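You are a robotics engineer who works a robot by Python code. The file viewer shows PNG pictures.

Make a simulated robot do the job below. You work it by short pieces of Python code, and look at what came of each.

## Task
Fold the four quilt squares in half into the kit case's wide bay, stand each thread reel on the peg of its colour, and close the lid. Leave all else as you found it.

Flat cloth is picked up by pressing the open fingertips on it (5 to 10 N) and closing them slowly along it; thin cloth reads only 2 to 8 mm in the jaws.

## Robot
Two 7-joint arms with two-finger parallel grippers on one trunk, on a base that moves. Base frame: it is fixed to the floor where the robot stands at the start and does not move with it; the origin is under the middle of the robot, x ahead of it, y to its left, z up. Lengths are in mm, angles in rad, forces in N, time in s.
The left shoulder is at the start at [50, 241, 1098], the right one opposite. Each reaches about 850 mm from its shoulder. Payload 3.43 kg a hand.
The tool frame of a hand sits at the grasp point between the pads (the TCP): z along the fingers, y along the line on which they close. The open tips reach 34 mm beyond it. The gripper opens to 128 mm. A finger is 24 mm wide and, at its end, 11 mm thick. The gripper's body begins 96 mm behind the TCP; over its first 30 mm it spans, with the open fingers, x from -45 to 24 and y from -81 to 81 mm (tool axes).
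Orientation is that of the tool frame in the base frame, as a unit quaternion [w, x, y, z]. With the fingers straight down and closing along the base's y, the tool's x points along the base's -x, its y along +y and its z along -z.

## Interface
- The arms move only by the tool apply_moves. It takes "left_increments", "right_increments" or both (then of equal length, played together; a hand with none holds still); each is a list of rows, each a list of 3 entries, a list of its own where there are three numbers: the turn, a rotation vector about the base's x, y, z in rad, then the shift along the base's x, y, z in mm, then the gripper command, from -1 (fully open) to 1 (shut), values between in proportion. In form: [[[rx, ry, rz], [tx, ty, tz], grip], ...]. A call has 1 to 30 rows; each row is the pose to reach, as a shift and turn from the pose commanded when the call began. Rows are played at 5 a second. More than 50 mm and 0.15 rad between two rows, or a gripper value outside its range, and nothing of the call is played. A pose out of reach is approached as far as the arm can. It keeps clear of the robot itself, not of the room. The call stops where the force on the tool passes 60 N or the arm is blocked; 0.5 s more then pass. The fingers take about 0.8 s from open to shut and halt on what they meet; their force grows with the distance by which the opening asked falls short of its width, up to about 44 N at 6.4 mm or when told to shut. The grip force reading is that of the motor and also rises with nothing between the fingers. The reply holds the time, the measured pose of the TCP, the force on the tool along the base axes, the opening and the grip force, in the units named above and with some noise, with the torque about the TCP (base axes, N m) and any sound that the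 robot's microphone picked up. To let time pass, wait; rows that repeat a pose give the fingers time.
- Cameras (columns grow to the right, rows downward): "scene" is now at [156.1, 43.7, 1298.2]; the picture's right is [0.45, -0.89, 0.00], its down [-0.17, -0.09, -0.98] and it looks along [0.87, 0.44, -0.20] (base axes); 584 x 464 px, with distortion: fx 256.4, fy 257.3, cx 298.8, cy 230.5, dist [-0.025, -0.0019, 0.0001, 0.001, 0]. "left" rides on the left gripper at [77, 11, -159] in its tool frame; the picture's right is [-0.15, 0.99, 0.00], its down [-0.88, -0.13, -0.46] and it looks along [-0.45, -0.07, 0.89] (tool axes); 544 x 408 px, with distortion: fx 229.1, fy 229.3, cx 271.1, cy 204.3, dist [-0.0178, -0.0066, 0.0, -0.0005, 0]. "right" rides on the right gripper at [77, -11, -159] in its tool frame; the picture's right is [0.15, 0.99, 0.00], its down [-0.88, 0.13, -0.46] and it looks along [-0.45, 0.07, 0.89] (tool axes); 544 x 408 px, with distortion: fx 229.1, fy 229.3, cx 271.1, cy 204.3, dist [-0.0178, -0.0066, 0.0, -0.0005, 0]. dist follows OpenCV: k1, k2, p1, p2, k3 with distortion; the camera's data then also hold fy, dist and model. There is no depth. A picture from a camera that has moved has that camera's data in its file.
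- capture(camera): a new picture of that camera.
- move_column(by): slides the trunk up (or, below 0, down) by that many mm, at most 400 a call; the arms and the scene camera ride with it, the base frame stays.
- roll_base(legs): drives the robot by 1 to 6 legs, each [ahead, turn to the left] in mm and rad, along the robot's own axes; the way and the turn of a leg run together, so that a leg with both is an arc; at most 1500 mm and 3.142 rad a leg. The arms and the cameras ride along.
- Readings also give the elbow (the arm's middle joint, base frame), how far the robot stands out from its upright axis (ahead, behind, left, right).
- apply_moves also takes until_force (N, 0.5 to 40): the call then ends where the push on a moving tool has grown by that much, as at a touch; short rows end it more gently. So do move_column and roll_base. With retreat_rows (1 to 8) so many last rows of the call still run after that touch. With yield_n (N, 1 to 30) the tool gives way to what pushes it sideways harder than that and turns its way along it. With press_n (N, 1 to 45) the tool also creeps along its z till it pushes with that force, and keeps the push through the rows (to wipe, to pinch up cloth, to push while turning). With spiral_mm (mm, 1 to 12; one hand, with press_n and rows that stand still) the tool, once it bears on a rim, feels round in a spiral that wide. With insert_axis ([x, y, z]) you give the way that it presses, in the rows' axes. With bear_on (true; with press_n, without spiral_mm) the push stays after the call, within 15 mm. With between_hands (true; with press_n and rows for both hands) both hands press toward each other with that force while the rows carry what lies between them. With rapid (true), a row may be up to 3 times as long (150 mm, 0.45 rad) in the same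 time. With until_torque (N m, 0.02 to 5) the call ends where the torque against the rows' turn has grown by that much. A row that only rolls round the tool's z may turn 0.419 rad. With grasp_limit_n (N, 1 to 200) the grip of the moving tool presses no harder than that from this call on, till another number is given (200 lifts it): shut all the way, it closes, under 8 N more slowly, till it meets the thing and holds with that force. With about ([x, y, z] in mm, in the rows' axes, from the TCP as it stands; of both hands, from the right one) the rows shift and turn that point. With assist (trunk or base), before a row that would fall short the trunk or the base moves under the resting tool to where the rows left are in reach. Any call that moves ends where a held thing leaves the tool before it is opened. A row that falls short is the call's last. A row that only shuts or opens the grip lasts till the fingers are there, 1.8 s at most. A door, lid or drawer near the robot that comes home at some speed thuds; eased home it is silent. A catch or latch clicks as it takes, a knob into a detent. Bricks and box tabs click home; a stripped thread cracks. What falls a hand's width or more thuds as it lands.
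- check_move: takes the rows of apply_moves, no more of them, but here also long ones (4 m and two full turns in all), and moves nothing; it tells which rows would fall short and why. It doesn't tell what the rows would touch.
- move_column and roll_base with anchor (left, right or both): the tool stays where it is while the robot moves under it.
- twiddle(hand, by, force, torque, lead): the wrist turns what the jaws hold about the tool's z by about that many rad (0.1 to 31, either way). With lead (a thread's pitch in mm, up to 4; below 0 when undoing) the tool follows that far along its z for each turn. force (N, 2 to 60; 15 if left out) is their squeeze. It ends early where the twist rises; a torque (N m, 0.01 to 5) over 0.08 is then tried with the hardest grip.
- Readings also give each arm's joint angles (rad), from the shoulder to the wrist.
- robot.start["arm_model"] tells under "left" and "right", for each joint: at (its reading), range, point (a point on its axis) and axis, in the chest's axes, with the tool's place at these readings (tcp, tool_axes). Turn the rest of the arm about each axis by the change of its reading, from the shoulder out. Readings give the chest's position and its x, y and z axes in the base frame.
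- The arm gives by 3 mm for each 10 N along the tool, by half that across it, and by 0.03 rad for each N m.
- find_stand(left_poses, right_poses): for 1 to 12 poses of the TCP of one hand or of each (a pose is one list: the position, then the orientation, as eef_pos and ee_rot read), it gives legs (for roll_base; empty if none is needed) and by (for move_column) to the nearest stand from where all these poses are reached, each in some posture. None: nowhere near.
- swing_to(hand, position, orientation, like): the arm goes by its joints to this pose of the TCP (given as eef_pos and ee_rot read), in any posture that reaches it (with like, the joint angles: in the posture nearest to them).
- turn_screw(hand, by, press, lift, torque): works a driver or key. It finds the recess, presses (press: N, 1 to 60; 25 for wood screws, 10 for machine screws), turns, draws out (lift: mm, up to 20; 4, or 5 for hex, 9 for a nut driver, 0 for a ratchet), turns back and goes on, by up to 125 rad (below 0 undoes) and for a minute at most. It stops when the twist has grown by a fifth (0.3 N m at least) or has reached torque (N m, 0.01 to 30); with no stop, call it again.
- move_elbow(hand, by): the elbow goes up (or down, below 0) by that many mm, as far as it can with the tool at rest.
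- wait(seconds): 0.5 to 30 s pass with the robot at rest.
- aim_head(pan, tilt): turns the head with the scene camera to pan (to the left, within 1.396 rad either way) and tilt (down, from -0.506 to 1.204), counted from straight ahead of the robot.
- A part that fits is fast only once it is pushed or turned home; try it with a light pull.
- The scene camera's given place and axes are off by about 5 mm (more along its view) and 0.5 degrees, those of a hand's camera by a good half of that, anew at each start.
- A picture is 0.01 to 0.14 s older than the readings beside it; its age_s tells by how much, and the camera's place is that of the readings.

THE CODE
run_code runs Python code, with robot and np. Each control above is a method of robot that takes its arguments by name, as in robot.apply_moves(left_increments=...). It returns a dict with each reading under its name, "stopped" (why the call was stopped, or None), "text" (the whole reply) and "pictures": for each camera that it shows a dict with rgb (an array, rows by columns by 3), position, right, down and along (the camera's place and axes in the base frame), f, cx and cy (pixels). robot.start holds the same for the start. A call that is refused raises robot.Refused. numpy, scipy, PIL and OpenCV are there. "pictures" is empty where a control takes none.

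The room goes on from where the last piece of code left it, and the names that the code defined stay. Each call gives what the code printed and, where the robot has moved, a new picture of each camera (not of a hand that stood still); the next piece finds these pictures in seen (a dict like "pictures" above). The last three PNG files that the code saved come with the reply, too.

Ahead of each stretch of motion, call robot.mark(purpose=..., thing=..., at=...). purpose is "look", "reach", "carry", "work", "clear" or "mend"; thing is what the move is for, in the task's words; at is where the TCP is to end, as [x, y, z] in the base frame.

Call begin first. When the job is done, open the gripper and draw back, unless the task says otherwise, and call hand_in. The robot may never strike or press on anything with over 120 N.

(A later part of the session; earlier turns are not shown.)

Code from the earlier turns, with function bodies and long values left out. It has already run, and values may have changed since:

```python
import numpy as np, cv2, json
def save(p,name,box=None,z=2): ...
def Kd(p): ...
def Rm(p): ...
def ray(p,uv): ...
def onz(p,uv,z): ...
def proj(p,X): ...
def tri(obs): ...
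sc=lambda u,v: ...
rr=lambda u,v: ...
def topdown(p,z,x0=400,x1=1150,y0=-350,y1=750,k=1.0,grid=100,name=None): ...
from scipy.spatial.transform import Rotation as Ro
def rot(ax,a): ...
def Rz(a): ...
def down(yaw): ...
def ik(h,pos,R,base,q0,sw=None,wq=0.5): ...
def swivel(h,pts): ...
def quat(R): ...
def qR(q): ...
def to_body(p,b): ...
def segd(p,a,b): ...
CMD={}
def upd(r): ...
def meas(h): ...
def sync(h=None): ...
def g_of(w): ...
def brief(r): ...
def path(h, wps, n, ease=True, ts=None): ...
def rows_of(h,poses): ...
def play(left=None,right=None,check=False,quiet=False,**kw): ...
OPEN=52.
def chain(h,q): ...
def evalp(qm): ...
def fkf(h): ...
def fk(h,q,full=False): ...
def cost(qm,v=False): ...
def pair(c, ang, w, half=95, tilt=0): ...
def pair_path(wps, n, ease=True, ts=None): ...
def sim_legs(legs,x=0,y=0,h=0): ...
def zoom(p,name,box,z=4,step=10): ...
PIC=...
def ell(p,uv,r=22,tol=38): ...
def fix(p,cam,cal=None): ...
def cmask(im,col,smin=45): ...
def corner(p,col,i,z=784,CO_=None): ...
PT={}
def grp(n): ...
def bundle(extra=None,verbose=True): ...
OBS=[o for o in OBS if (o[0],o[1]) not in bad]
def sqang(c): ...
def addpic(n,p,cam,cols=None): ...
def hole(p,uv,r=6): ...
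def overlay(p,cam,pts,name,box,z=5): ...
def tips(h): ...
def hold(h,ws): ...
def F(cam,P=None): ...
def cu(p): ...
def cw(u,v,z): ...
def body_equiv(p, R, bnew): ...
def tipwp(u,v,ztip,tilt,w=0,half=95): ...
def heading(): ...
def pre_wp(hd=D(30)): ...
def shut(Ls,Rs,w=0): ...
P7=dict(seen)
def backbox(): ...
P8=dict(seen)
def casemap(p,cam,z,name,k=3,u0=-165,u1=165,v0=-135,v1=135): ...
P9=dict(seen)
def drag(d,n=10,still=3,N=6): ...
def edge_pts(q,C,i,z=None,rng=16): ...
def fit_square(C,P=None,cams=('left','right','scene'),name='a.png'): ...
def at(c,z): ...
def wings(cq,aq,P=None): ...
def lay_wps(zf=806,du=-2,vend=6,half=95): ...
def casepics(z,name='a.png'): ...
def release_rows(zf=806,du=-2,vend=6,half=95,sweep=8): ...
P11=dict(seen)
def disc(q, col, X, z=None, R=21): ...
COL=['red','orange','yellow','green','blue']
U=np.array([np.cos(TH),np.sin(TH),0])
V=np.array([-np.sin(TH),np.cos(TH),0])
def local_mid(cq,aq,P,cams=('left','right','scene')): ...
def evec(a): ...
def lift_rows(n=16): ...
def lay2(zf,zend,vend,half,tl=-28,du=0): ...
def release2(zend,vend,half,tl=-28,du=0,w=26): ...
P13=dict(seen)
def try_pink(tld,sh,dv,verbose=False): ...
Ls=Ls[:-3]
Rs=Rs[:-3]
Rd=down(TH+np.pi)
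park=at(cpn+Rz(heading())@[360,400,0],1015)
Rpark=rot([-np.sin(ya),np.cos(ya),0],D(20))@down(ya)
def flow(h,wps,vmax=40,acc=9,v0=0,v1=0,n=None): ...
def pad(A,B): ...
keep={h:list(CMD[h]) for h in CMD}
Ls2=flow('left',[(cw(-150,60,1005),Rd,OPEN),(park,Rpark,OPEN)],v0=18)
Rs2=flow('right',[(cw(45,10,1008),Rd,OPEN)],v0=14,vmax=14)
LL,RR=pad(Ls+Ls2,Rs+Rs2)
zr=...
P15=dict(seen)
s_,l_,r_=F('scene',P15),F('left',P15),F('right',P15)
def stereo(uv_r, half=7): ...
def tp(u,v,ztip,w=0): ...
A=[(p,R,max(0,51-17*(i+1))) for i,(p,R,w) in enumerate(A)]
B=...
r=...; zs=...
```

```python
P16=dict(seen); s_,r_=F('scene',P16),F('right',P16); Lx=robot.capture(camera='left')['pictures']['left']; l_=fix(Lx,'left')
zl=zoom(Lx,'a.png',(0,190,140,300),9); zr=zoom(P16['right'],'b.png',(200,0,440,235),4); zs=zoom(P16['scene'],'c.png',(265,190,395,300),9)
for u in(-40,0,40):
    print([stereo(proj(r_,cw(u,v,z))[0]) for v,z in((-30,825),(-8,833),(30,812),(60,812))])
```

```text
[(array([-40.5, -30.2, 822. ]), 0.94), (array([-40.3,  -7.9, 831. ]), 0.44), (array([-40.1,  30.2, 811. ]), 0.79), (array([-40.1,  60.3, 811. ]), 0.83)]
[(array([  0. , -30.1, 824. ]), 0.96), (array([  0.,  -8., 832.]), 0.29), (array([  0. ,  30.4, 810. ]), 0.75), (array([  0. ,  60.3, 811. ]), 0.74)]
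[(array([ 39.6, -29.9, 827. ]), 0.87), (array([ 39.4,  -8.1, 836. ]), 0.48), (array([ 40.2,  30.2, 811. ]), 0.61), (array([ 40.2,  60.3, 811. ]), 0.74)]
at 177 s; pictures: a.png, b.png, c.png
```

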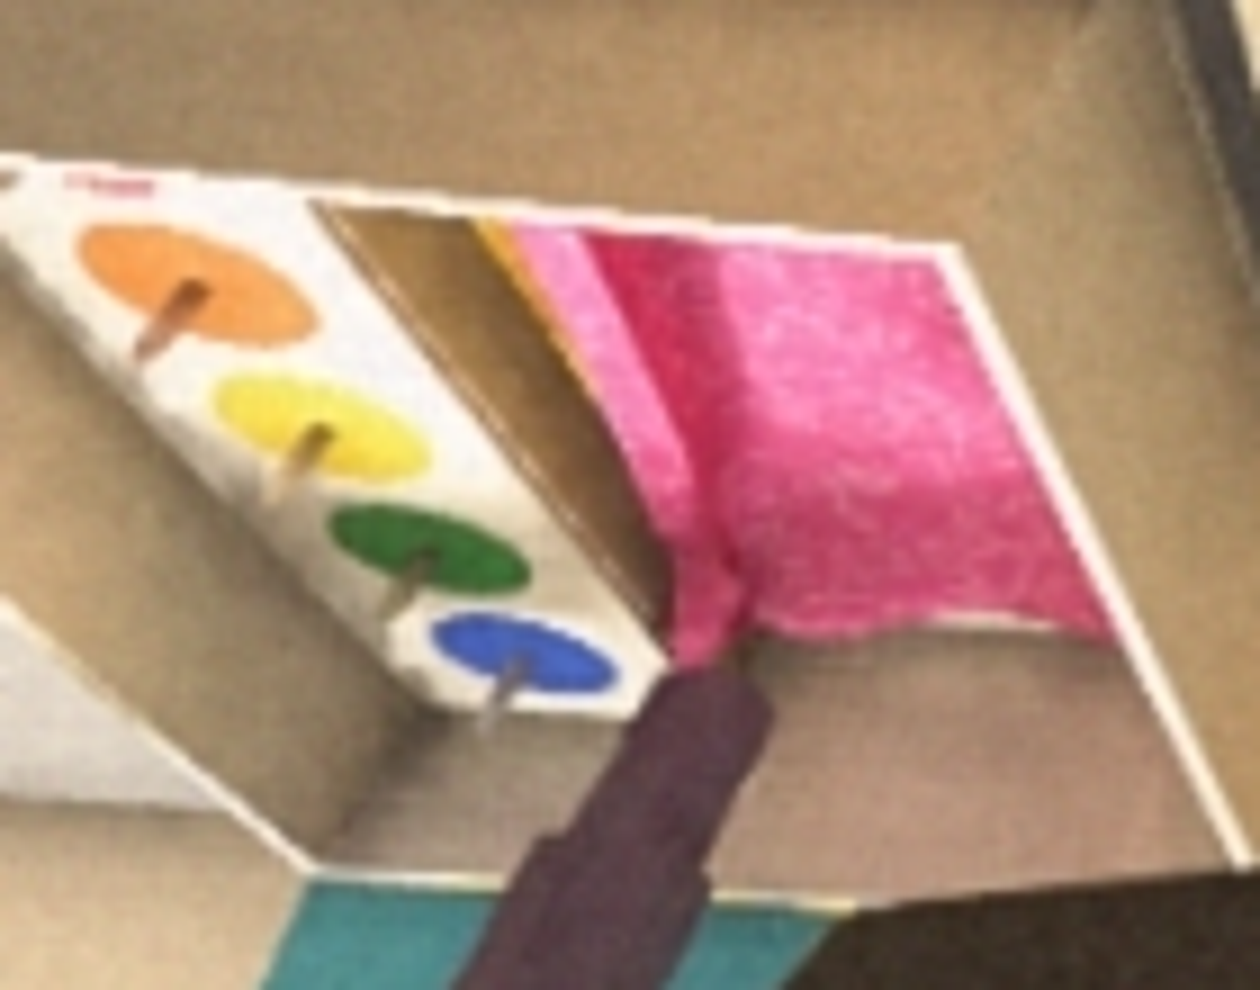

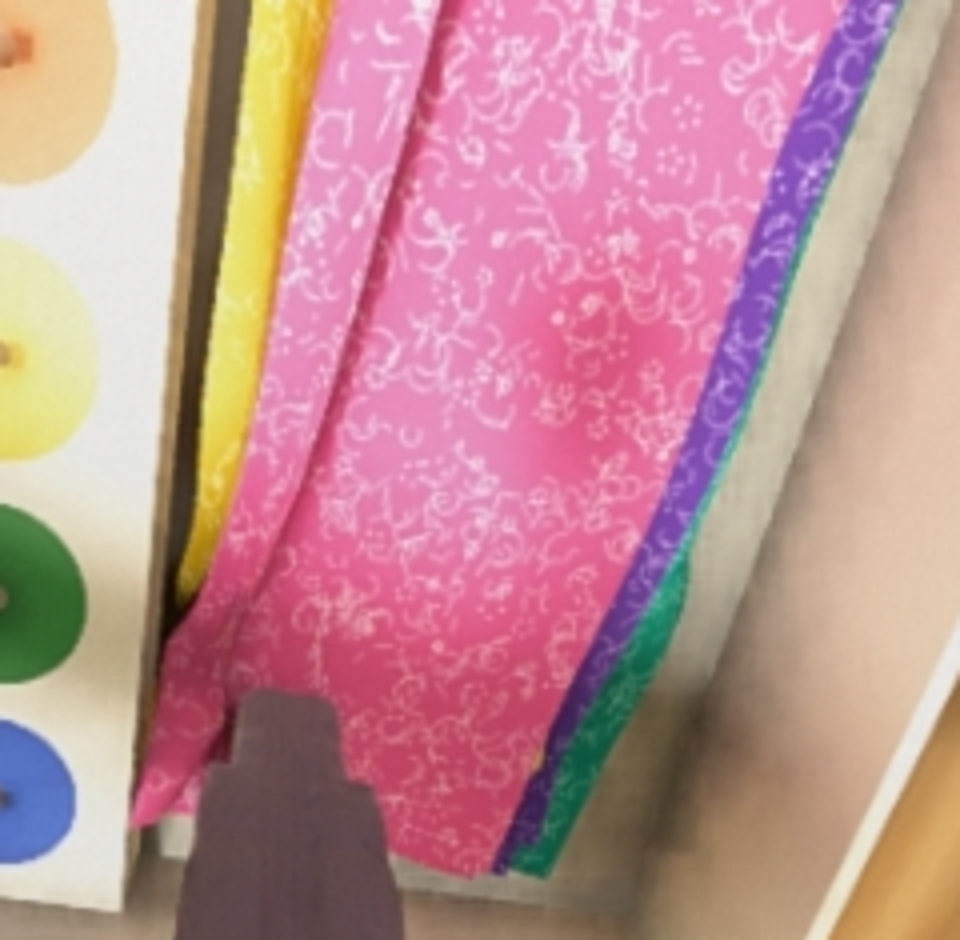

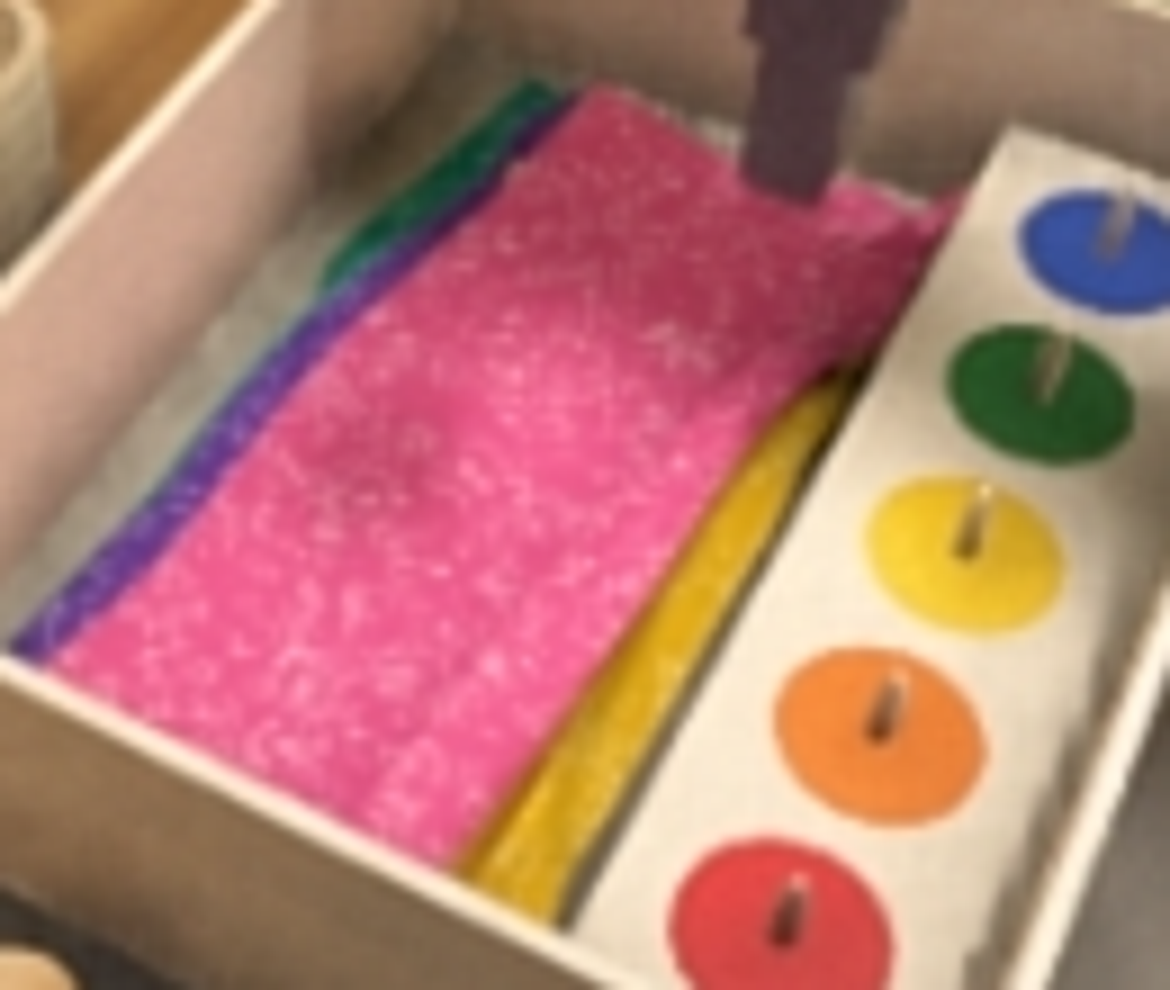

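```python
A=flow('right',[tp(0,2,864,0),tp(-65,6,846,0)],vmax=30,v1=8)
B=[tp(-65,v,z) for v,z in((4,838),(1,831),(-4,825),(-9,820),(-12,817),(-12,816.5),(-12,826),(-10,846))]
robot.mark(purpose='work',thing='pink quilt square',at=B[5][0].tolist())
r=play(right=A+B)
A=flow('right',[tp(-95,0,912,30),tp(-185,14,915,OPEN),(at(PT['r_blue'],900),Rd,OPEN)],vmax=35,v0=10)
r=play(right=A,check=True)
Pn=casepics(816); zs=zoom(Pn['scene'],'b.png',(230,160,430,340),6)
if 'every row' in r['text']:
    robot.mark(purpose='reach',thing='blue thread reel',at=at(PT['r_blue'],856).tolist())
    r=play(right=A)
```

```text
t 180.1 stopped None
 left [466.3, 825.6, 1014.7] yaw -165.1 z [ 0.33  0.09 -0.94] F [1.5, 0.4, 1.4] w 50.7 g 0.1 q [ 1.79  1.64 -1.27  2.18  1.73 -1.68  0.39]
 right [720.7, 443.4, 880.2] yaw 175.0 z [ 0.  0. -1.] F [-0.4, -0.3, -0.3] w 0.0 g 31.5 q [ 1.86  0.36 -1.87  1.75  1.81 -1.34  1.84]
 base [311.0, 311.8, 0.439] chest [309.3, 310.9, 1100.6] ["right joints allow a turn about the tool's z of: [1.222, -4.887]", 'stops so far: 1']
every row is in reach
t 182.5 stopped None
 left [466.5, 825.6, 1014.7] yaw -165.1 z [ 0.33  0.09 -0.94] F [1.8, 0.0, 1.4] w 50.7 g 0.1 q [ 1.79  1.64 -1.27  2.18  1.73 -1.68  0.39]
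 right [545.2, 488.5, 900.0] yaw 174.8 z [-0.  0. -1.] F [0.0, 1.1, -0.3] w 52.0 g 0.1 q [ 1.97  0.01 -1.77  1.9   1.91 -1.27  2.33]
 base [311.0, 311.7, 0.439] chest [309.5, 310.8, 1100.6] ["right joints allow a turn about the tool's z of: [1.222, -5.411]", 'stops so far: 1']
at 182 s; pictures: scene, right, a.png, b.png
```

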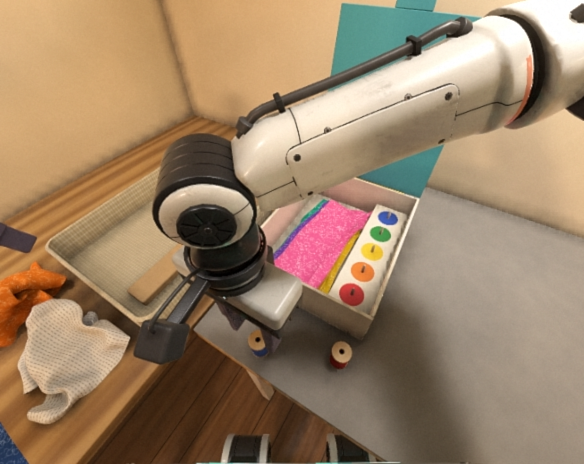

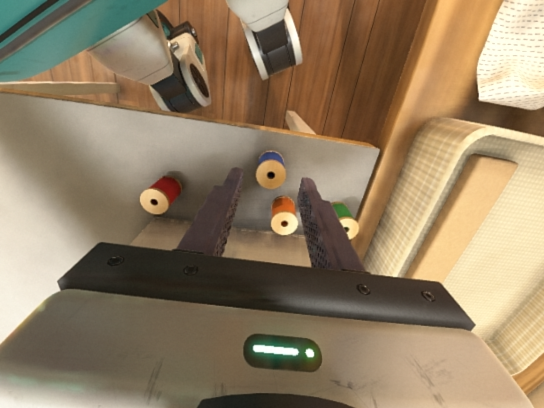

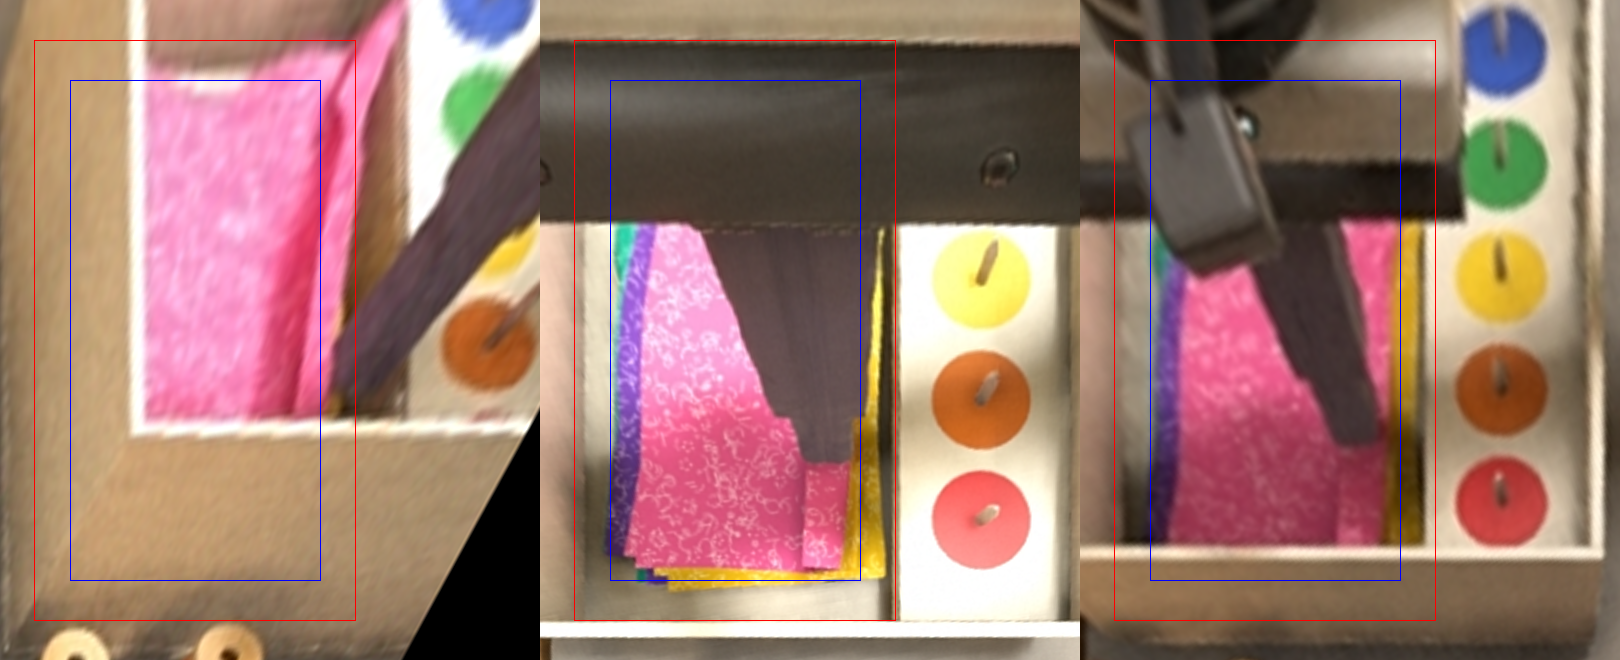

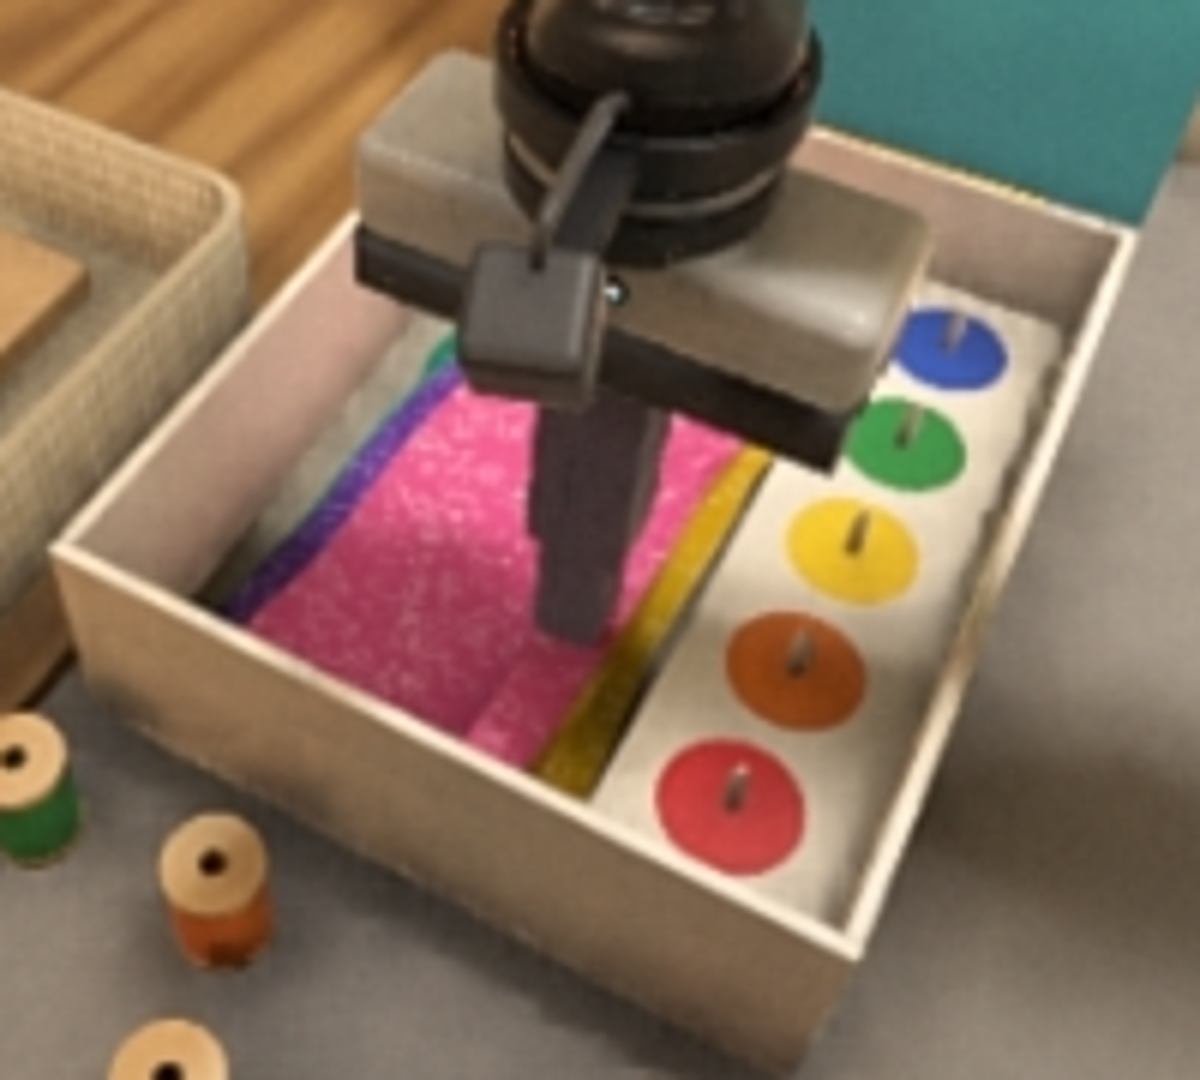

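```python
P17=dict(seen); Ppat=Pn
def dark_hole(q,X,rmm=7):
    uv=proj(q,X)[0]; im=q['rgb']
    if not(8<uv[0]<im.shape[1]-8 and 8<uv[1]<im.shape[0]-8): return None
    c=np.array(X,float)
    for it in range(3):
        g=np.arange(-10,10.01,.25); A,B=np.meshgrid(g,g); pts=c+np.c_[A.ravel(),B.ravel(),np.zeros(A.size)]; uv=proj(q,pts).astype('f4')
        v=cv2.remap(im.astype('f4').mean(2),uv[:,:1],uv[:,1:],cv2.INTER_CUBIC).reshape(A.shape); rr_=np.hypot(A,B)
        ring=v[(rr_>7.5)&(rr_<10)]; hi=np.median(ring); lo=v[rr_<4].min()
        if lo>hi*.55 or ring.std()>.12*hi: 
            if it>0 or lo>hi*.55: return None
        w=(v<(hi+lo)/2)&(rr_<rmm); c=c+[A[w].mean(),B[w].mean(),0]
    return c,np.sqrt(w.sum()/16/np.pi)
sets=dict(p7=P7,p8=P8,p9=P9,p11=P11,p13=P13,p15=P15,p16=P16,pat=Ppat,p17=P17)
for nm,P in sets.items():
    for cam,p in P.items():
        if nm in('p16','pat','p17') and cam=='left': continue
        q=fix(p,cam); n=nm+cam; got=[]; PIC[n]=(p,cam); OBS=[o for o in OBS if o[0]!=n]; new=nm not in('p7','p8','p9')
        for k in COL:
            X=PT['d_'+k]-(5.1*V if new else 0); o=disc(q,k,X,841.4,21.6)
            if o is not None and o[2]>=40 and np.linalg.norm(o[0]-X)<3: OBS.append((n,'d_'+k+('2' if new else ''),proj(q,o[0])[0],.35)); got.append('d'+k[0])
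            if k!='yellow':
                o=dark_hole(q,PT['r_'+k])
                if o is not None and np.linalg.norm(o[0]-PT['r_'+k])<3.5: OBS.append((n,'r_'+k,proj(q,o[0])[0],.4)); got.append('r%s%.1f'%(k[0],o[1]))
        print(n,got)
bundle()
for k in PT:
    if k[:2] in('d_','r_'): print(k,PT[k].round(1),cu(PT[k]))
```

```text
p7scene ['dr', 'rr3.7', 'do', 'ro3.6', 'dy', 'dg', 'rg3.4', 'db', 'rb3.6']
p7right ['do', 'dy', 'dg', 'db']
p7left ['dr', 'rr3.5', 'do', 'ro3.5', 'rg3.6', 'rb3.6']
p8scene ['dr', 'rr3.6', 'do', 'ro3.5', 'rg3.4', 'rb3.7']
p8right ['dg', 'db']
p8left ['dr', 'rr4.0', 'ro4.0', 'rg3.9']
p9scene ['dr', 'rr3.7', 'do', 'ro3.5', 'dy', 'dg', 'rg3.5', 'db', 'rb3.6']
p9right ['do', 'dy', 'dg', 'db']
p9left ['rr3.6', 'ro3.6', 'rg3.7', 'rb3.7']
p11scene ['dr', 'rr3.5', 'do', 'ro3.7', 'dy', 'dg', 'rg3.5', 'db', 'rb3.5']
p11right ['do', 'dy', 'dg', 'db']
p11left ['dr', 'rr3.6', 'ro3.7', 'rg3.8', 'rb3.7']
p13scene ['dr', 'rr3.5', 'do', 'ro3.5', 'dy', 'dg', 'rg3.4', 'db', 'rb3.5']
p13right ['do', 'dy', 'dg', 'db']
p13left ['rr3.7', 'ro3.8', 'rg3.7', 'rb3.7']
p15scene ['dr', 'rr3.5', 'do', 'ro3.5', 'dy', 'dg', 'rg3.5', 'db', 'rb3.5']
p15right ['do', 'dy', 'dg']
p15left ['ro3.6', 'rg3.5', 'rb3.7']
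p16scene ['dr', 'rr3.4', 'do', 'ro3.6', 'dy', 'dg', 'rg3.5', 'db', 'rb3.5']
p16right ['dg', 'db']
patright ['dr', 'do', 'ro4.0', 'dy', 'rg4.0']
patscene ['dr', 'rr3.5', 'do', 'dy', 'rg3.5', 'db', 'rb3.5']
p17scene ['dr', 'do', 'dy', 'dg', 'db']
p17right ['rr3.7', 'ro3.7', 'rb3.7']
scene [ 1.84 -9.44 -6.1 ] [0.02 0.22 0.24]
left [-3.14 -1.36  5.13] [-0.11 -0.15  0.03]
right [ 0.94 -0.37 -4.18] [-0.09  0.01 -0.1 ]
{'cloth': 801.1, 'd_': 842.6, 't_': 862.4, 'r_': 843.3, 'c_': 890.1}
S rms 0.27 []
Rr rms 0.20 []
L rms 0.31 []
R1 rms 0.28 []
Lm rms 0.71 []
L2 rms 0.25 []
S3 rms 0.40 [('r_blue', [-0.6, 1.5])]
R3 rms 0.48 []
L3 rms 0.24 []
S4 rms 0.37 []
R4 rms 0.36 []
L4 rms 0.94 [('teal3', [-0.1, -2.3])]
p7scene rms 0.08 []
p7right rms 0.06 []
p7left rms 0.09 []
p8scene rms 0.10 []
p8right rms 0.10 []
p8left rms 0.20 []
p9scene rms 0.07 []
p9right rms 0.06 []
p9left rms 0.13 []
p11scene rms 0.06 []
p11right rms 0.08 []
p11left rms 0.14 []
p13scene rms 0.05 []
p13right rms 0.11 []
p13left rms 0.12 []
p15scene rms 0.07 []
p15right rms 0.03 []
p15left rms 0.91 []
p16scene rms 0.07 []
p16right rms 0.07 []
patright rms 0.11 []
patscene rms 0.06 []
p17scene rms 0.05 []
p17right rms 0.13 []
d_blue [891.6 364.8 842.6] [111.6 -73.1 842.6]
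d_green [838.9 369.8 842.6] [ 58.6 -72.8 842.6]
d_orange [733.5 379.7 842.6] [-47.2 -72.3 842.6]
d_red [680.5 384.7 842.6] [-100.4  -72.   842.6]
d_yellow [786.1 374.9 842.6] [  5.6 -72.5 842.6]
r_blue [544.8 488.6 843.3] [-244.8   19.5  843.3]
r_green [605.  577.6 843.4] [-192.7  113.4  843.4]
r_orange [601.2 507.1 843.4] [-190.3   42.9  843.4]
r_red [582.5 364.7 843.2] [-196.3 -100.6  843.2]
r_yellow [1023.8 -207.7  843.3] [ 293.9 -631.7  843.3]
d_blue2 [891.5 360.3 842.6] [111.9 -77.6 842.6]
d_green2 [838.6 365.1 842.6] [ 58.7 -77.5 842.6]
d_orange2 [733.2 374.5 842.5] [-47.1 -77.5 842.5]
d_red2 [680.2 379.2 842.5] [-100.2  -77.5  842.5]
d_yellow2 [785.9 369.8 842.6] [  5.8 -77.5 842.6]
at 182 s; pictures: none, as the robot has not moved
```

```python
def circle_on(q,X,r0,r1):
    im=q['rgb'].astype('f4'); c=np.array(X,float); rs=np.arange(r0,r1,.1); out=[]
    for a_ in np.arange(0,2*np.pi,np.pi/18):
        d=np.array([np.cos(a_),np.sin(a_),0]); uv=proj(q,c+rs[:,None]*d).astype('f4'); g=cv2.remap(im,uv[:,:1],uv[:,1:],cv2.INTER_CUBIC)[:,0,0]
        out.append(rs[np.argmin(np.gradient(cv2.GaussianBlur(g[:,None],(0,0),4)[:,0]))])
    return np.median(out)
print('reel radius',[circle_on(F('right',P17),PT['r_'+k],10,22) for k in('blue','red')])
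GZ=857.3
A=flow('right',[(at(PT['r_blue'],GZ),Rd,OPEN)],vmax=16,acc=6)
A=[(p,R,w) for (p,R,_),w in zip(A,np.linspace(50,42,len(A)))]
robot.mark(purpose='reach',thing='blue thread reel',at=A[-1][0].tolist())
r=play(right=A)
r=play(right=hold('right',[0,0]),grasp_limit_n=15)
Pn={'right':robot.capture(camera='right')['pictures']['right']}; zoom(Pn['right'],'a.png',(210,120,340,260),7)
```

```text
reel radius [np.float64(15.14999999999998), np.float64(15.099999999999982)]
t 184.1 stopped None
 left [466.5, 825.6, 1014.7] yaw -165.1 z [ 0.33  0.09 -0.94] F [1.8, -0.1, 1.4] w 50.7 g 0.1 q [ 1.79  1.64 -1.27  2.18  1.73 -1.68  0.39]
 right [544.6, 489.0, 857.1] yaw 174.8 z [-0. -0. -1.] F [-1.0, 0.7, -0.1] w 41.1 g 0.1 q [ 1.9  -0.02 -1.85  1.91  1.81 -1.2   2.36]
 base [311.0, 311.8, 0.439] chest [309.5, 310.9, 1100.6] ["right joints allow a turn about the tool's z of: [0.698, -5.411]", 'stops so far: 1']
t 185.5 stopped None
 left [466.5, 825.6, 1014.7] yaw -165.1 z [ 0.33  0.09 -0.94] F [1.8, 0.0, 1.3] w 50.7 g 0.0 q [ 1.79  1.64 -1.27  2.18  1.73 -1.68  0.39]
 right [544.5, 488.9, 857.0] yaw 174.8 z [-0. -0. -1.] F [-0.9, 0.8, -0.1] w 28.9 g 12.6 q [ 1.9  -0.02 -1.85  1.91  1.81 -1.2   2.36]
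 base [311.0, 311.8, 0.439] chest [309.5, 310.9, 1100.6] ["right joints allow a turn about the tool's z of: [0.698, -5.411]", 'stops so far: 1']
at 186 s; pictures: scene, right, a.png
```

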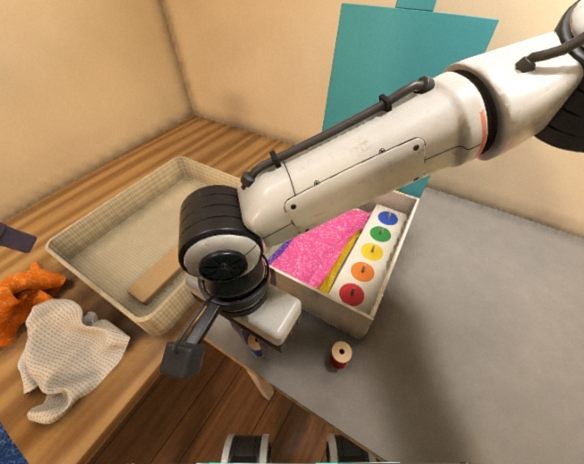

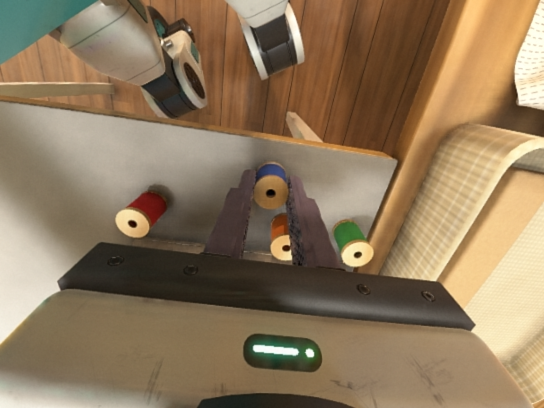

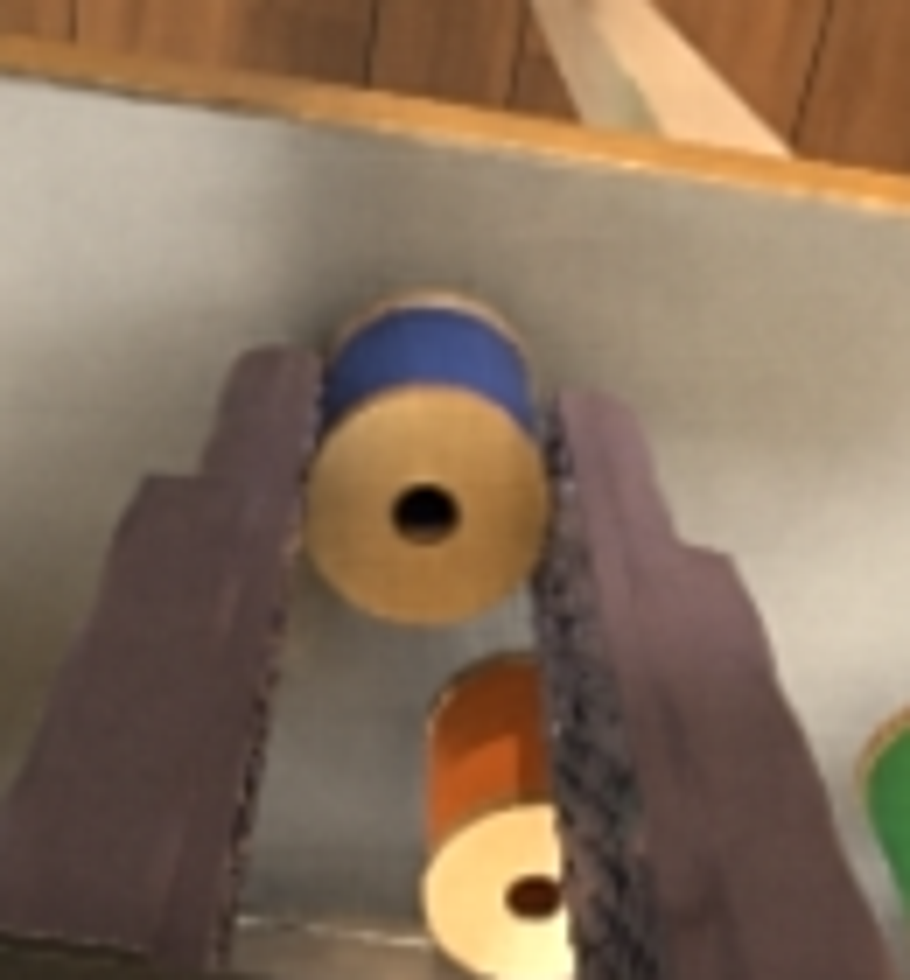

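```python
def reel_in_tool(p=None,R0=None,guess=(0,0,14)):
    p=p or robot.capture(camera='right')['pictures']['right']; q=fix(p,'right'); T,R=meas('right')
    X=T+R@np.array(guess,float); o=dark_hole(q,X); return (None if o is None else R.T@(o[0]-T)),q
off,_=reel_in_tool(); print('reel top in tool',off)
PEG={k:PT['d_'+k+'2'].copy() for k in COL}
def peg_pose(k,zbot,off,R=None):
    R=Rd if R is None else R; top=at(PEG[k],zbot+43); return top-R@off
T0=CMD['right'][0]
A=flow('right',[(at(T0+12*U,925),Rd,0),(cw(-170,0,968),Rd,0),(cw(40,-66,962),Rd,0),(peg_pose('blue',871,off),Rd,0)],vmax=42)
r=play(right=A,check=True); print(len(A))
if 'every row' in r['text']:
    robot.mark(purpose='carry',thing='blue thread reel',at=peg_pose('blue',842.6,off).tolist())
    r=play(right=A)
    def hover_check(k,off,R=None):
        Pn={c:robot.capture(camera=c)['pictures'][c] for c in('right','scene')}
        o,q=reel_in_tool(Pn['right'],guess=off); print('in tool',o); T,Rm_=meas('right'); top=T+Rm_@(off if o is None else o); print('top - peg',cu(top)-cu(PEG[k]))
        for cam in Pn:
            print(cam,[(kk,(cu(x[0])-cu(PEG[kk]))[:2].round(1).tolist()) for kk in COL for x in [disc(fix(Pn[cam],cam),kk,PEG[kk],842.6,21.6)] if x is not None and x[2]>30])
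        an=np.arange(0,6.28,.4); ring=np.c_[15*np.cos(an),15*np.sin(an),0*an]; pts=np.r_[top+ring,top-[0,0,43]+ring,[at(PEG[k],863.5),PEG[k]]]
        for cam,nm in(('right','a.png'),('scene','b.png')):
            u,v=proj(fix(Pn[cam],cam),top-[0,0,35])[0].astype(int); w=60 if cam=='right' else 40
            overlay(Pn[cam],cam,pts,nm,(u-w,v-w,u+w,v+w),7 if cam=='right' else 10)
        return o,top
    o,top=hover_check('blue',off)
```

```text
reel top in tool [-0.23 -0.06 14.  ]
every row is in reach
15
t 189.0 stopped None
 left [466.5, 825.6, 1014.7] yaw -165.1 z [ 0.33  0.09 -0.94] F [2.3, 0.2, 1.1] w 50.7 g 0.2 q [ 1.79  1.64 -1.27  2.18  1.73 -1.68  0.39]
 right [891.3, 360.4, 927.8] yaw 174.8 z [ 0.  0. -1.] F [-1.1, 0.6, 0.1] w 28.9 g 12.5 q [ 1.85  0.56 -1.83  1.34  1.83 -1.52  1.27]
 base [311.0, 311.8, 0.439] chest [309.5, 310.8, 1100.5] ["right joints allow a turn about the tool's z of: [1.745, -4.189]", 'stops so far: 1']
in tool None
top - peg [ 0.   0.  71.2]
right [('green', [0.0, -0.1]), ('blue', [0.0, -0.1])]
scene [('red', [-0.2, 0.1]), ('orange', [-0.2, 0.0]), ('yellow', [0.1, 0.1]), ('green', [0.3, 0.0]), ('blue', [0.2, 0.2])]
at 189 s; pictures: scene, right, a.png, b.png
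```

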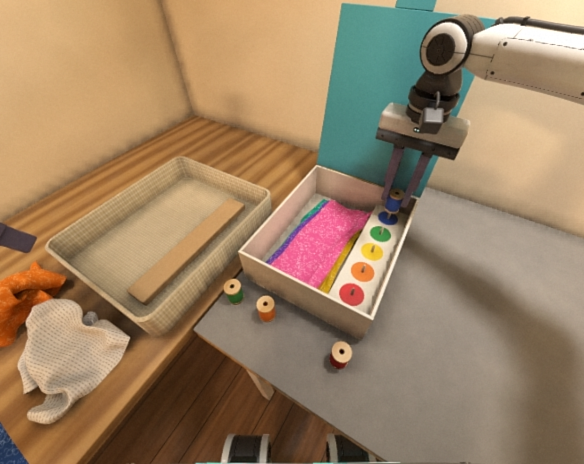

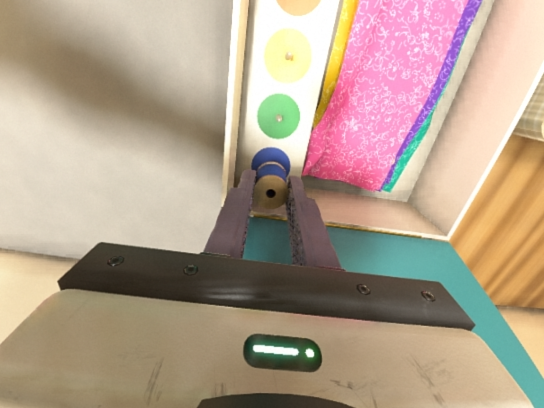

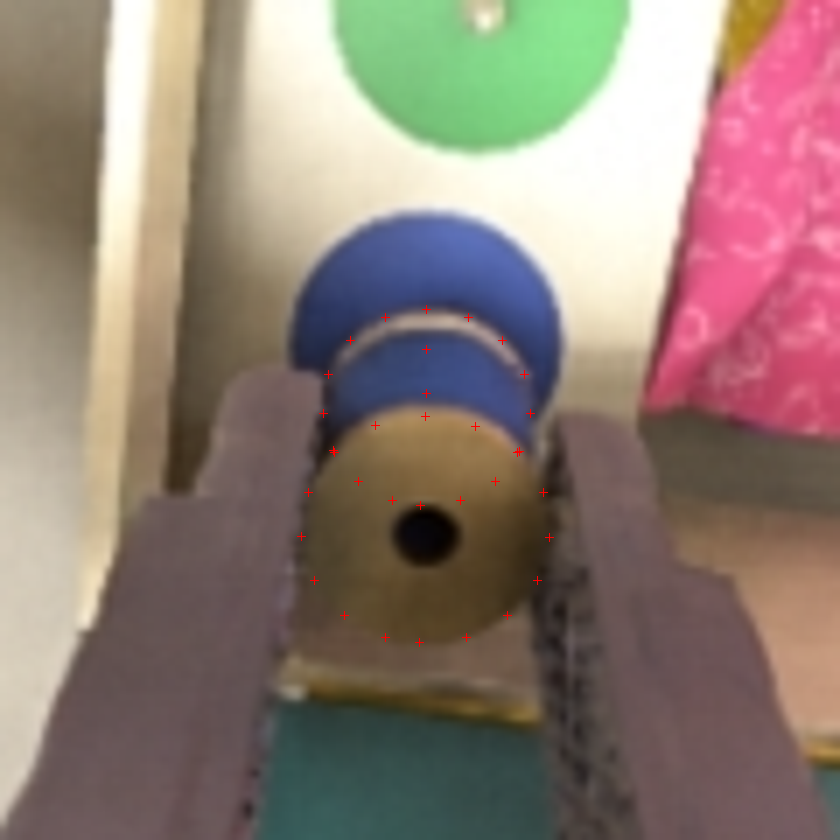

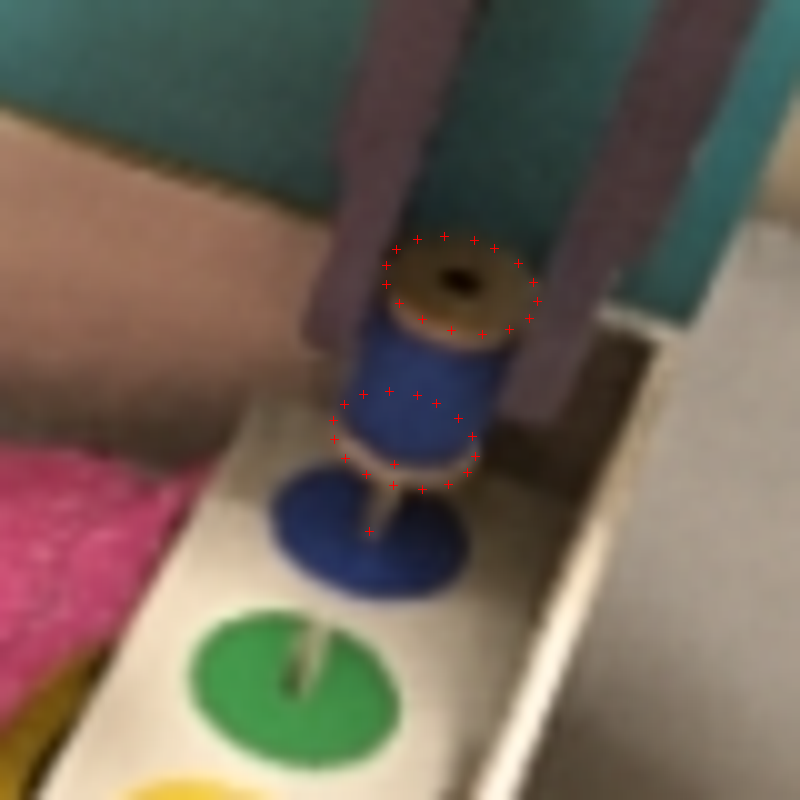

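```python
def insert(k,off,R=None):
    R=Rd if R is None else R
    A=[(peg_pose(k,z,off,R),R,0) for z in np.linspace(871,842.0,7)[1:]]
    robot.mark(purpose='carry',thing=k+' thread reel',at=A[-1][0].tolist())
    r=play(right=A,until_force=7); T,Rm_=meas('right'); print('reel bottom z',(T+Rm_@off)[2]-43); return r
r=insert('blue',off)
Pn={c:robot.capture(camera=c)['pictures'][c] for c in('right','scene')}; zoom(Pn['right'],'a.png',(210,120,340,260),7); zoom(Pn['scene'],'b.png',(345,170,435,260),10)
```

```text
t 190.6 stopped None
 left [466.4, 825.6, 1014.8] yaw -165.1 z [ 0.33  0.09 -0.94] F [2.4, 0.2, 1.2] w 50.7 g 0.0 q [ 1.8   1.64 -1.27  2.17  1.73 -1.68  0.39]
 right [891.3, 360.6, 899.1] yaw 174.8 z [ 0.  0. -1.] F [-0.5, -0.9, 0.7] w 28.9 g 12.1 q [ 1.83  0.56 -1.87  1.36  1.81 -1.46  1.28]
 base [311.0, 311.8, 0.439] chest [309.5, 310.8, 1099.9] ["right joints allow a turn about the tool's z of: [1.745, -4.189]", 'stops so far: 1']
reel bottom z 842.1011966534206
at 191 s; pictures: scene, right, a.png, b.png
```

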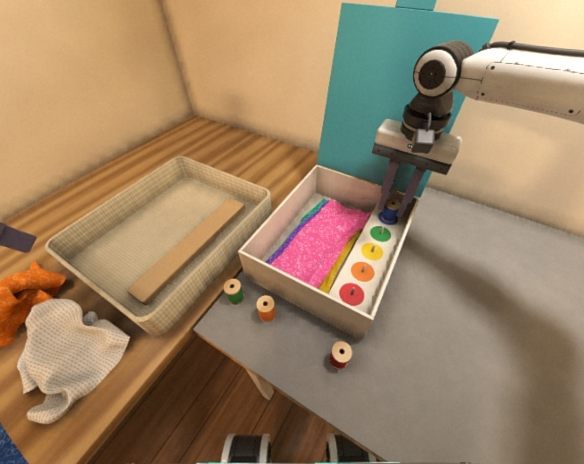

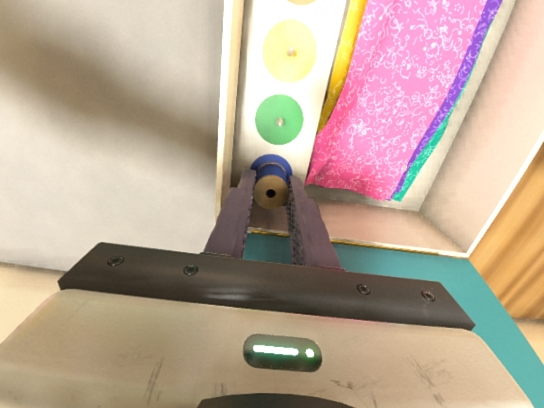

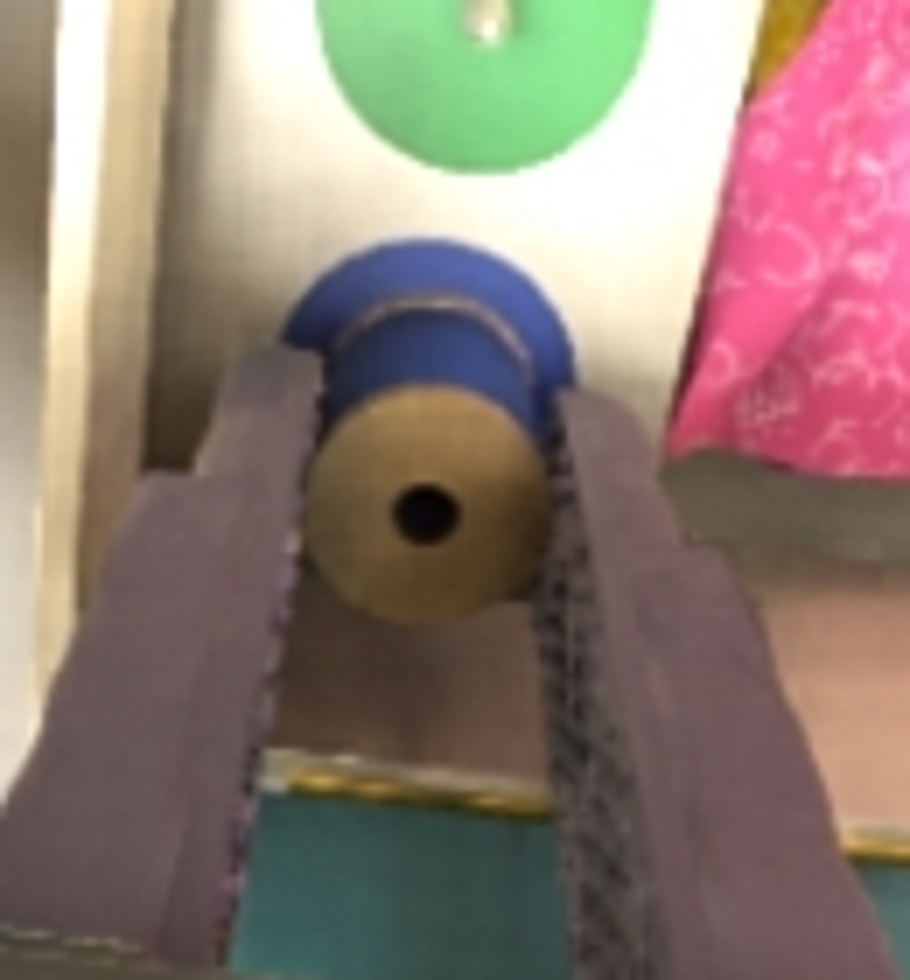

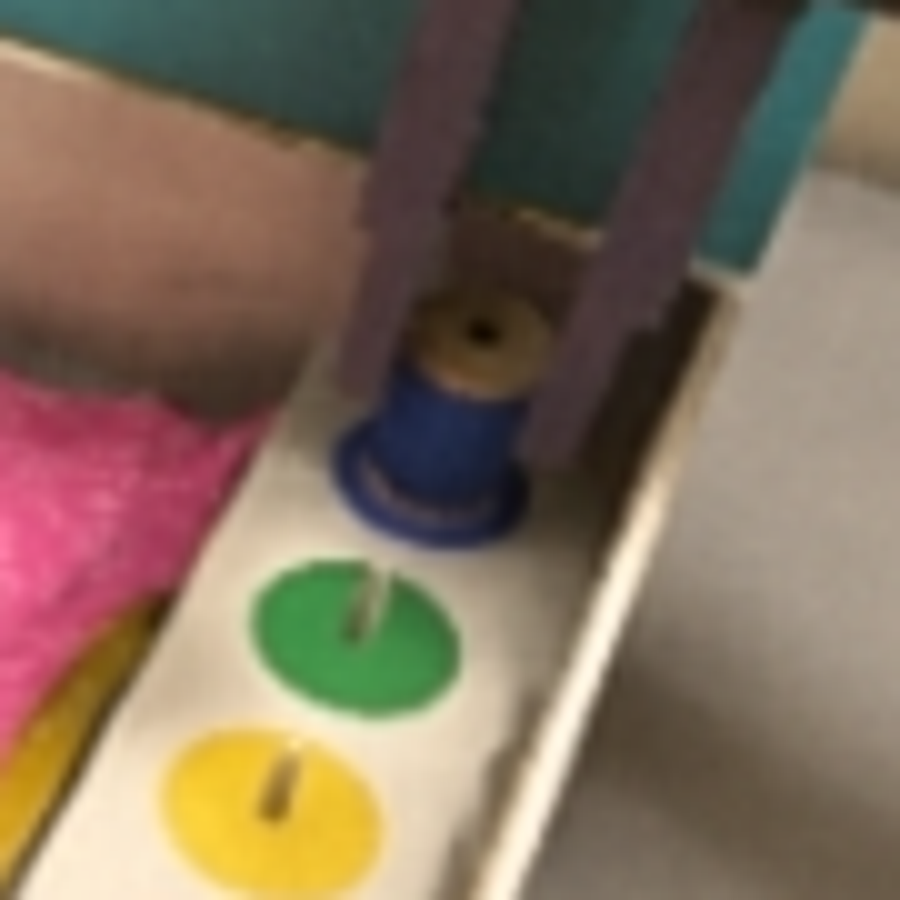

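```python
for z in(820,850,880): print(z,cu(onz(F('right',P17),(385,235),z)),cu(onz(F('left',P15),(127,170),z)),cu(onz(F('left',P13),(385,95),z)))
def leave_to(wps,R=None):
    R=Rd if R is None else R
    T0=CMD['right'][0]; A0=[(T0,R,38),(T0,R,38)]
    keep=list(CMD['right']); CMD['right']=[T0,R,38]
    A=flow('right',[(T0+[0,0,30],R,38)]+wps,vmax=42); CMD['right']=keep; return A0,A
A0,A=leave_to([(cw(60,-50,950),Rd,42),(cw(-120,85,950),Rd,44),(at(PT['r_green'],905),Rd,44)])
r=play(right=A0+A,check=True); print(len(A))
if 'every row' in r['text']:
    robot.mark(purpose='clear',thing='blue thread reel',at=(CMD['right'][0]+[0,0,30]).tolist())
    r=play(right=A0,quiet=True)
    robot.mark(purpose='reach',thing='green thread reel',at=at(PT['r_green'],GZ).tolist())
    r=play(right=A)
    q=fix(robot.capture(camera='right')['pictures']['right'],'right'); print(dark_hole(q,PT['r_green']),PT['r_green'])
```

```text
820 [-177.8  178.   820. ] [-191.3  141.3  820. ] [-185.8  174.3  820. ]
850 [-195.8  157.1  850. ] [-218.2  157.8  850. ] [-188.5  161.2  850. ]
880 [-213.7  136.2  880. ] [-245.2  174.3  880. ] [-191.2  148.   880. ]
every row is in reach
14
t 194.6 stopped None
 left [466.5, 825.5, 1014.7] yaw -165.1 z [ 0.33  0.09 -0.94] F [2.1, 0.7, 1.1] w 50.7 g 0.1 q [ 1.79  1.64 -1.27  2.18  1.73 -1.68  0.39]
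 right [604.9, 577.8, 905.2] yaw 174.8 z [-0. -0. -1.] F [-0.2, -0.3, 0.7] w 45.0 g 0.0 q [ 1.88 -0.15 -1.77  1.41  1.92 -1.39  2.02]
 base [311.0, 311.7, 0.439] chest [309.5, 310.8, 1100.4] ["right joints allow a turn about the tool's z of: [1.047, -5.061]", 'stops so far: 1']
(array([605.15, 577.49, 843.41]), np.float64(3.763613946086751)) [605.01 577.56 843.41]
at 195 s; pictures: scene, right
```

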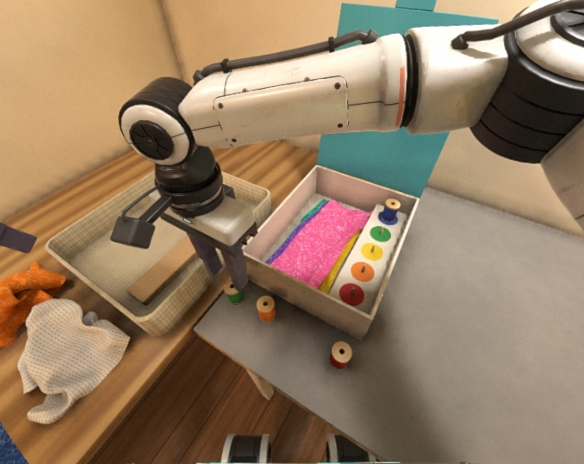

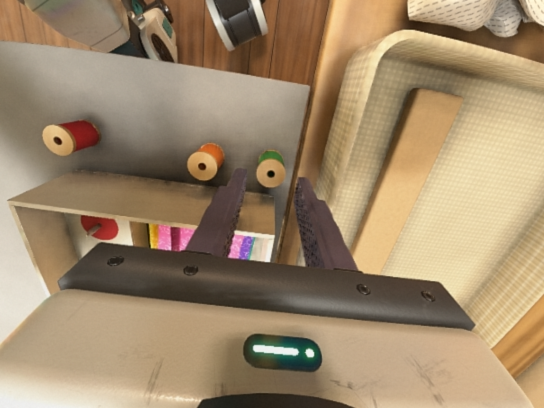

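```python
def grasp(k,wend=38):
    A=flow('right',[(at(PT['r_'+k],GZ),Rd,wend)],vmax=16,acc=6)
    A=[(p,R,wend) for (p,R,_) in A]
    robot.mark(purpose='reach',thing=k+' thread reel',at=A[-1][0].tolist())
    r=play(right=A,quiet=True)
    if r['stopped']: brief(r); return None
    r=play(right=hold('right',[0,0]),grasp_limit_n=15)
    off,_=reel_in_tool(); print('reel top in tool',off)
    if not 26<r['right_width']<32: return None
    return np.array([0,0,14.]) if off is None else off
off=grasp('green')
if off is not None:
    T0=CMD['right'][0]
    A=flow('right',[(at(T0,925),Rd,0),(cw(-165,85,968),Rd,0),(cw(10,-55,962),Rd,0),(peg_pose('green',871,off),Rd,0)],vmax=42)
    print([cu(a[0]).tolist() for a in A])
    r=play(right=A,check=True)
    if 'every row' in r['text']:
        robot.mark(purpose='carry',thing='green thread reel',at=peg_pose('green',842.6,off).tolist())
        r=play(right=A); o,top=hover_check('green',off)
```

```text
t 197.5 stopped None
 left [466.5, 825.6, 1014.7] yaw -165.1 z [ 0.33  0.09 -0.94] F [2.0, 0.7, 1.1] w 50.7 g 0.1 q [ 1.79  1.64 -1.27  2.18  1.73 -1.68  0.39]
 right [605.1, 577.8, 857.2] yaw 174.7 z [-0.   -0.01 -1.  ] F [-0.7, -0.3, 0.3] w 29.4 g 11.8 q [ 1.8  -0.16 -1.83  1.42  1.85 -1.32  2.05]
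 base [311.0, 311.8, 0.439] chest [309.5, 310.9, 1100.4] ["right joints allow a turn about the tool's z of: [1.047, -5.061]", 'stops so far: 1']
reel top in tool None
[[-192.7, 113.4, 866.6], [-192.7, 113.4, 883.4], [-192.7, 113.4, 910.0], [-188.1, 108.5, 943.2], [-165.6, 85.5, 968.0], [-134.9, 57.1, 967.8], [-104.0, 29.7, 967.3], [-72.2, 3.1, 966.4], [-38.7, -22.8, 965.0], [-5.2, -45.9, 963.1], [23.9, -62.3, 957.2], [42.1, -70.8, 943.0], [54.0, -75.7, 932.1], [58.7, -77.5, 928.0]]
every row is in reach
t 200.8 stopped None
 left [466.5, 825.6, 1014.7] yaw -165.1 z [ 0.33  0.09 -0.94] F [1.7, 0.8, 1.5] w 50.7 g 0.1 q [ 1.79  1.64 -1.27  2.18  1.73 -1.68  0.39]
 right [838.7, 365.6, 928.1] yaw 174.8 z [-0. -0. -1.] F [-0.4, -0.4, 0.0] w 29.4 g 12.2 q [ 1.88  0.6  -1.82  1.56  1.83 -1.51  1.45]
 base [311.0, 311.8, 0.439] chest [309.5, 310.9, 1101.1] ["right joints allow a turn about the tool's z of: [1.571, -4.363]", 'stops so far: 1']
in tool None
top - peg [ 0.1  0.4 71.5]
right [('orange', [-0.2, 0.2]), ('yellow', [0.1, 0.1])]
scene [('red', [-0.2, 0.0]), ('orange', [-0.2, 0.0]), ('yellow', [0.0, 0.0]), ('green', [0.3, 0.0])]
at 201 s; pictures: scene, right, a.png, b.png
```

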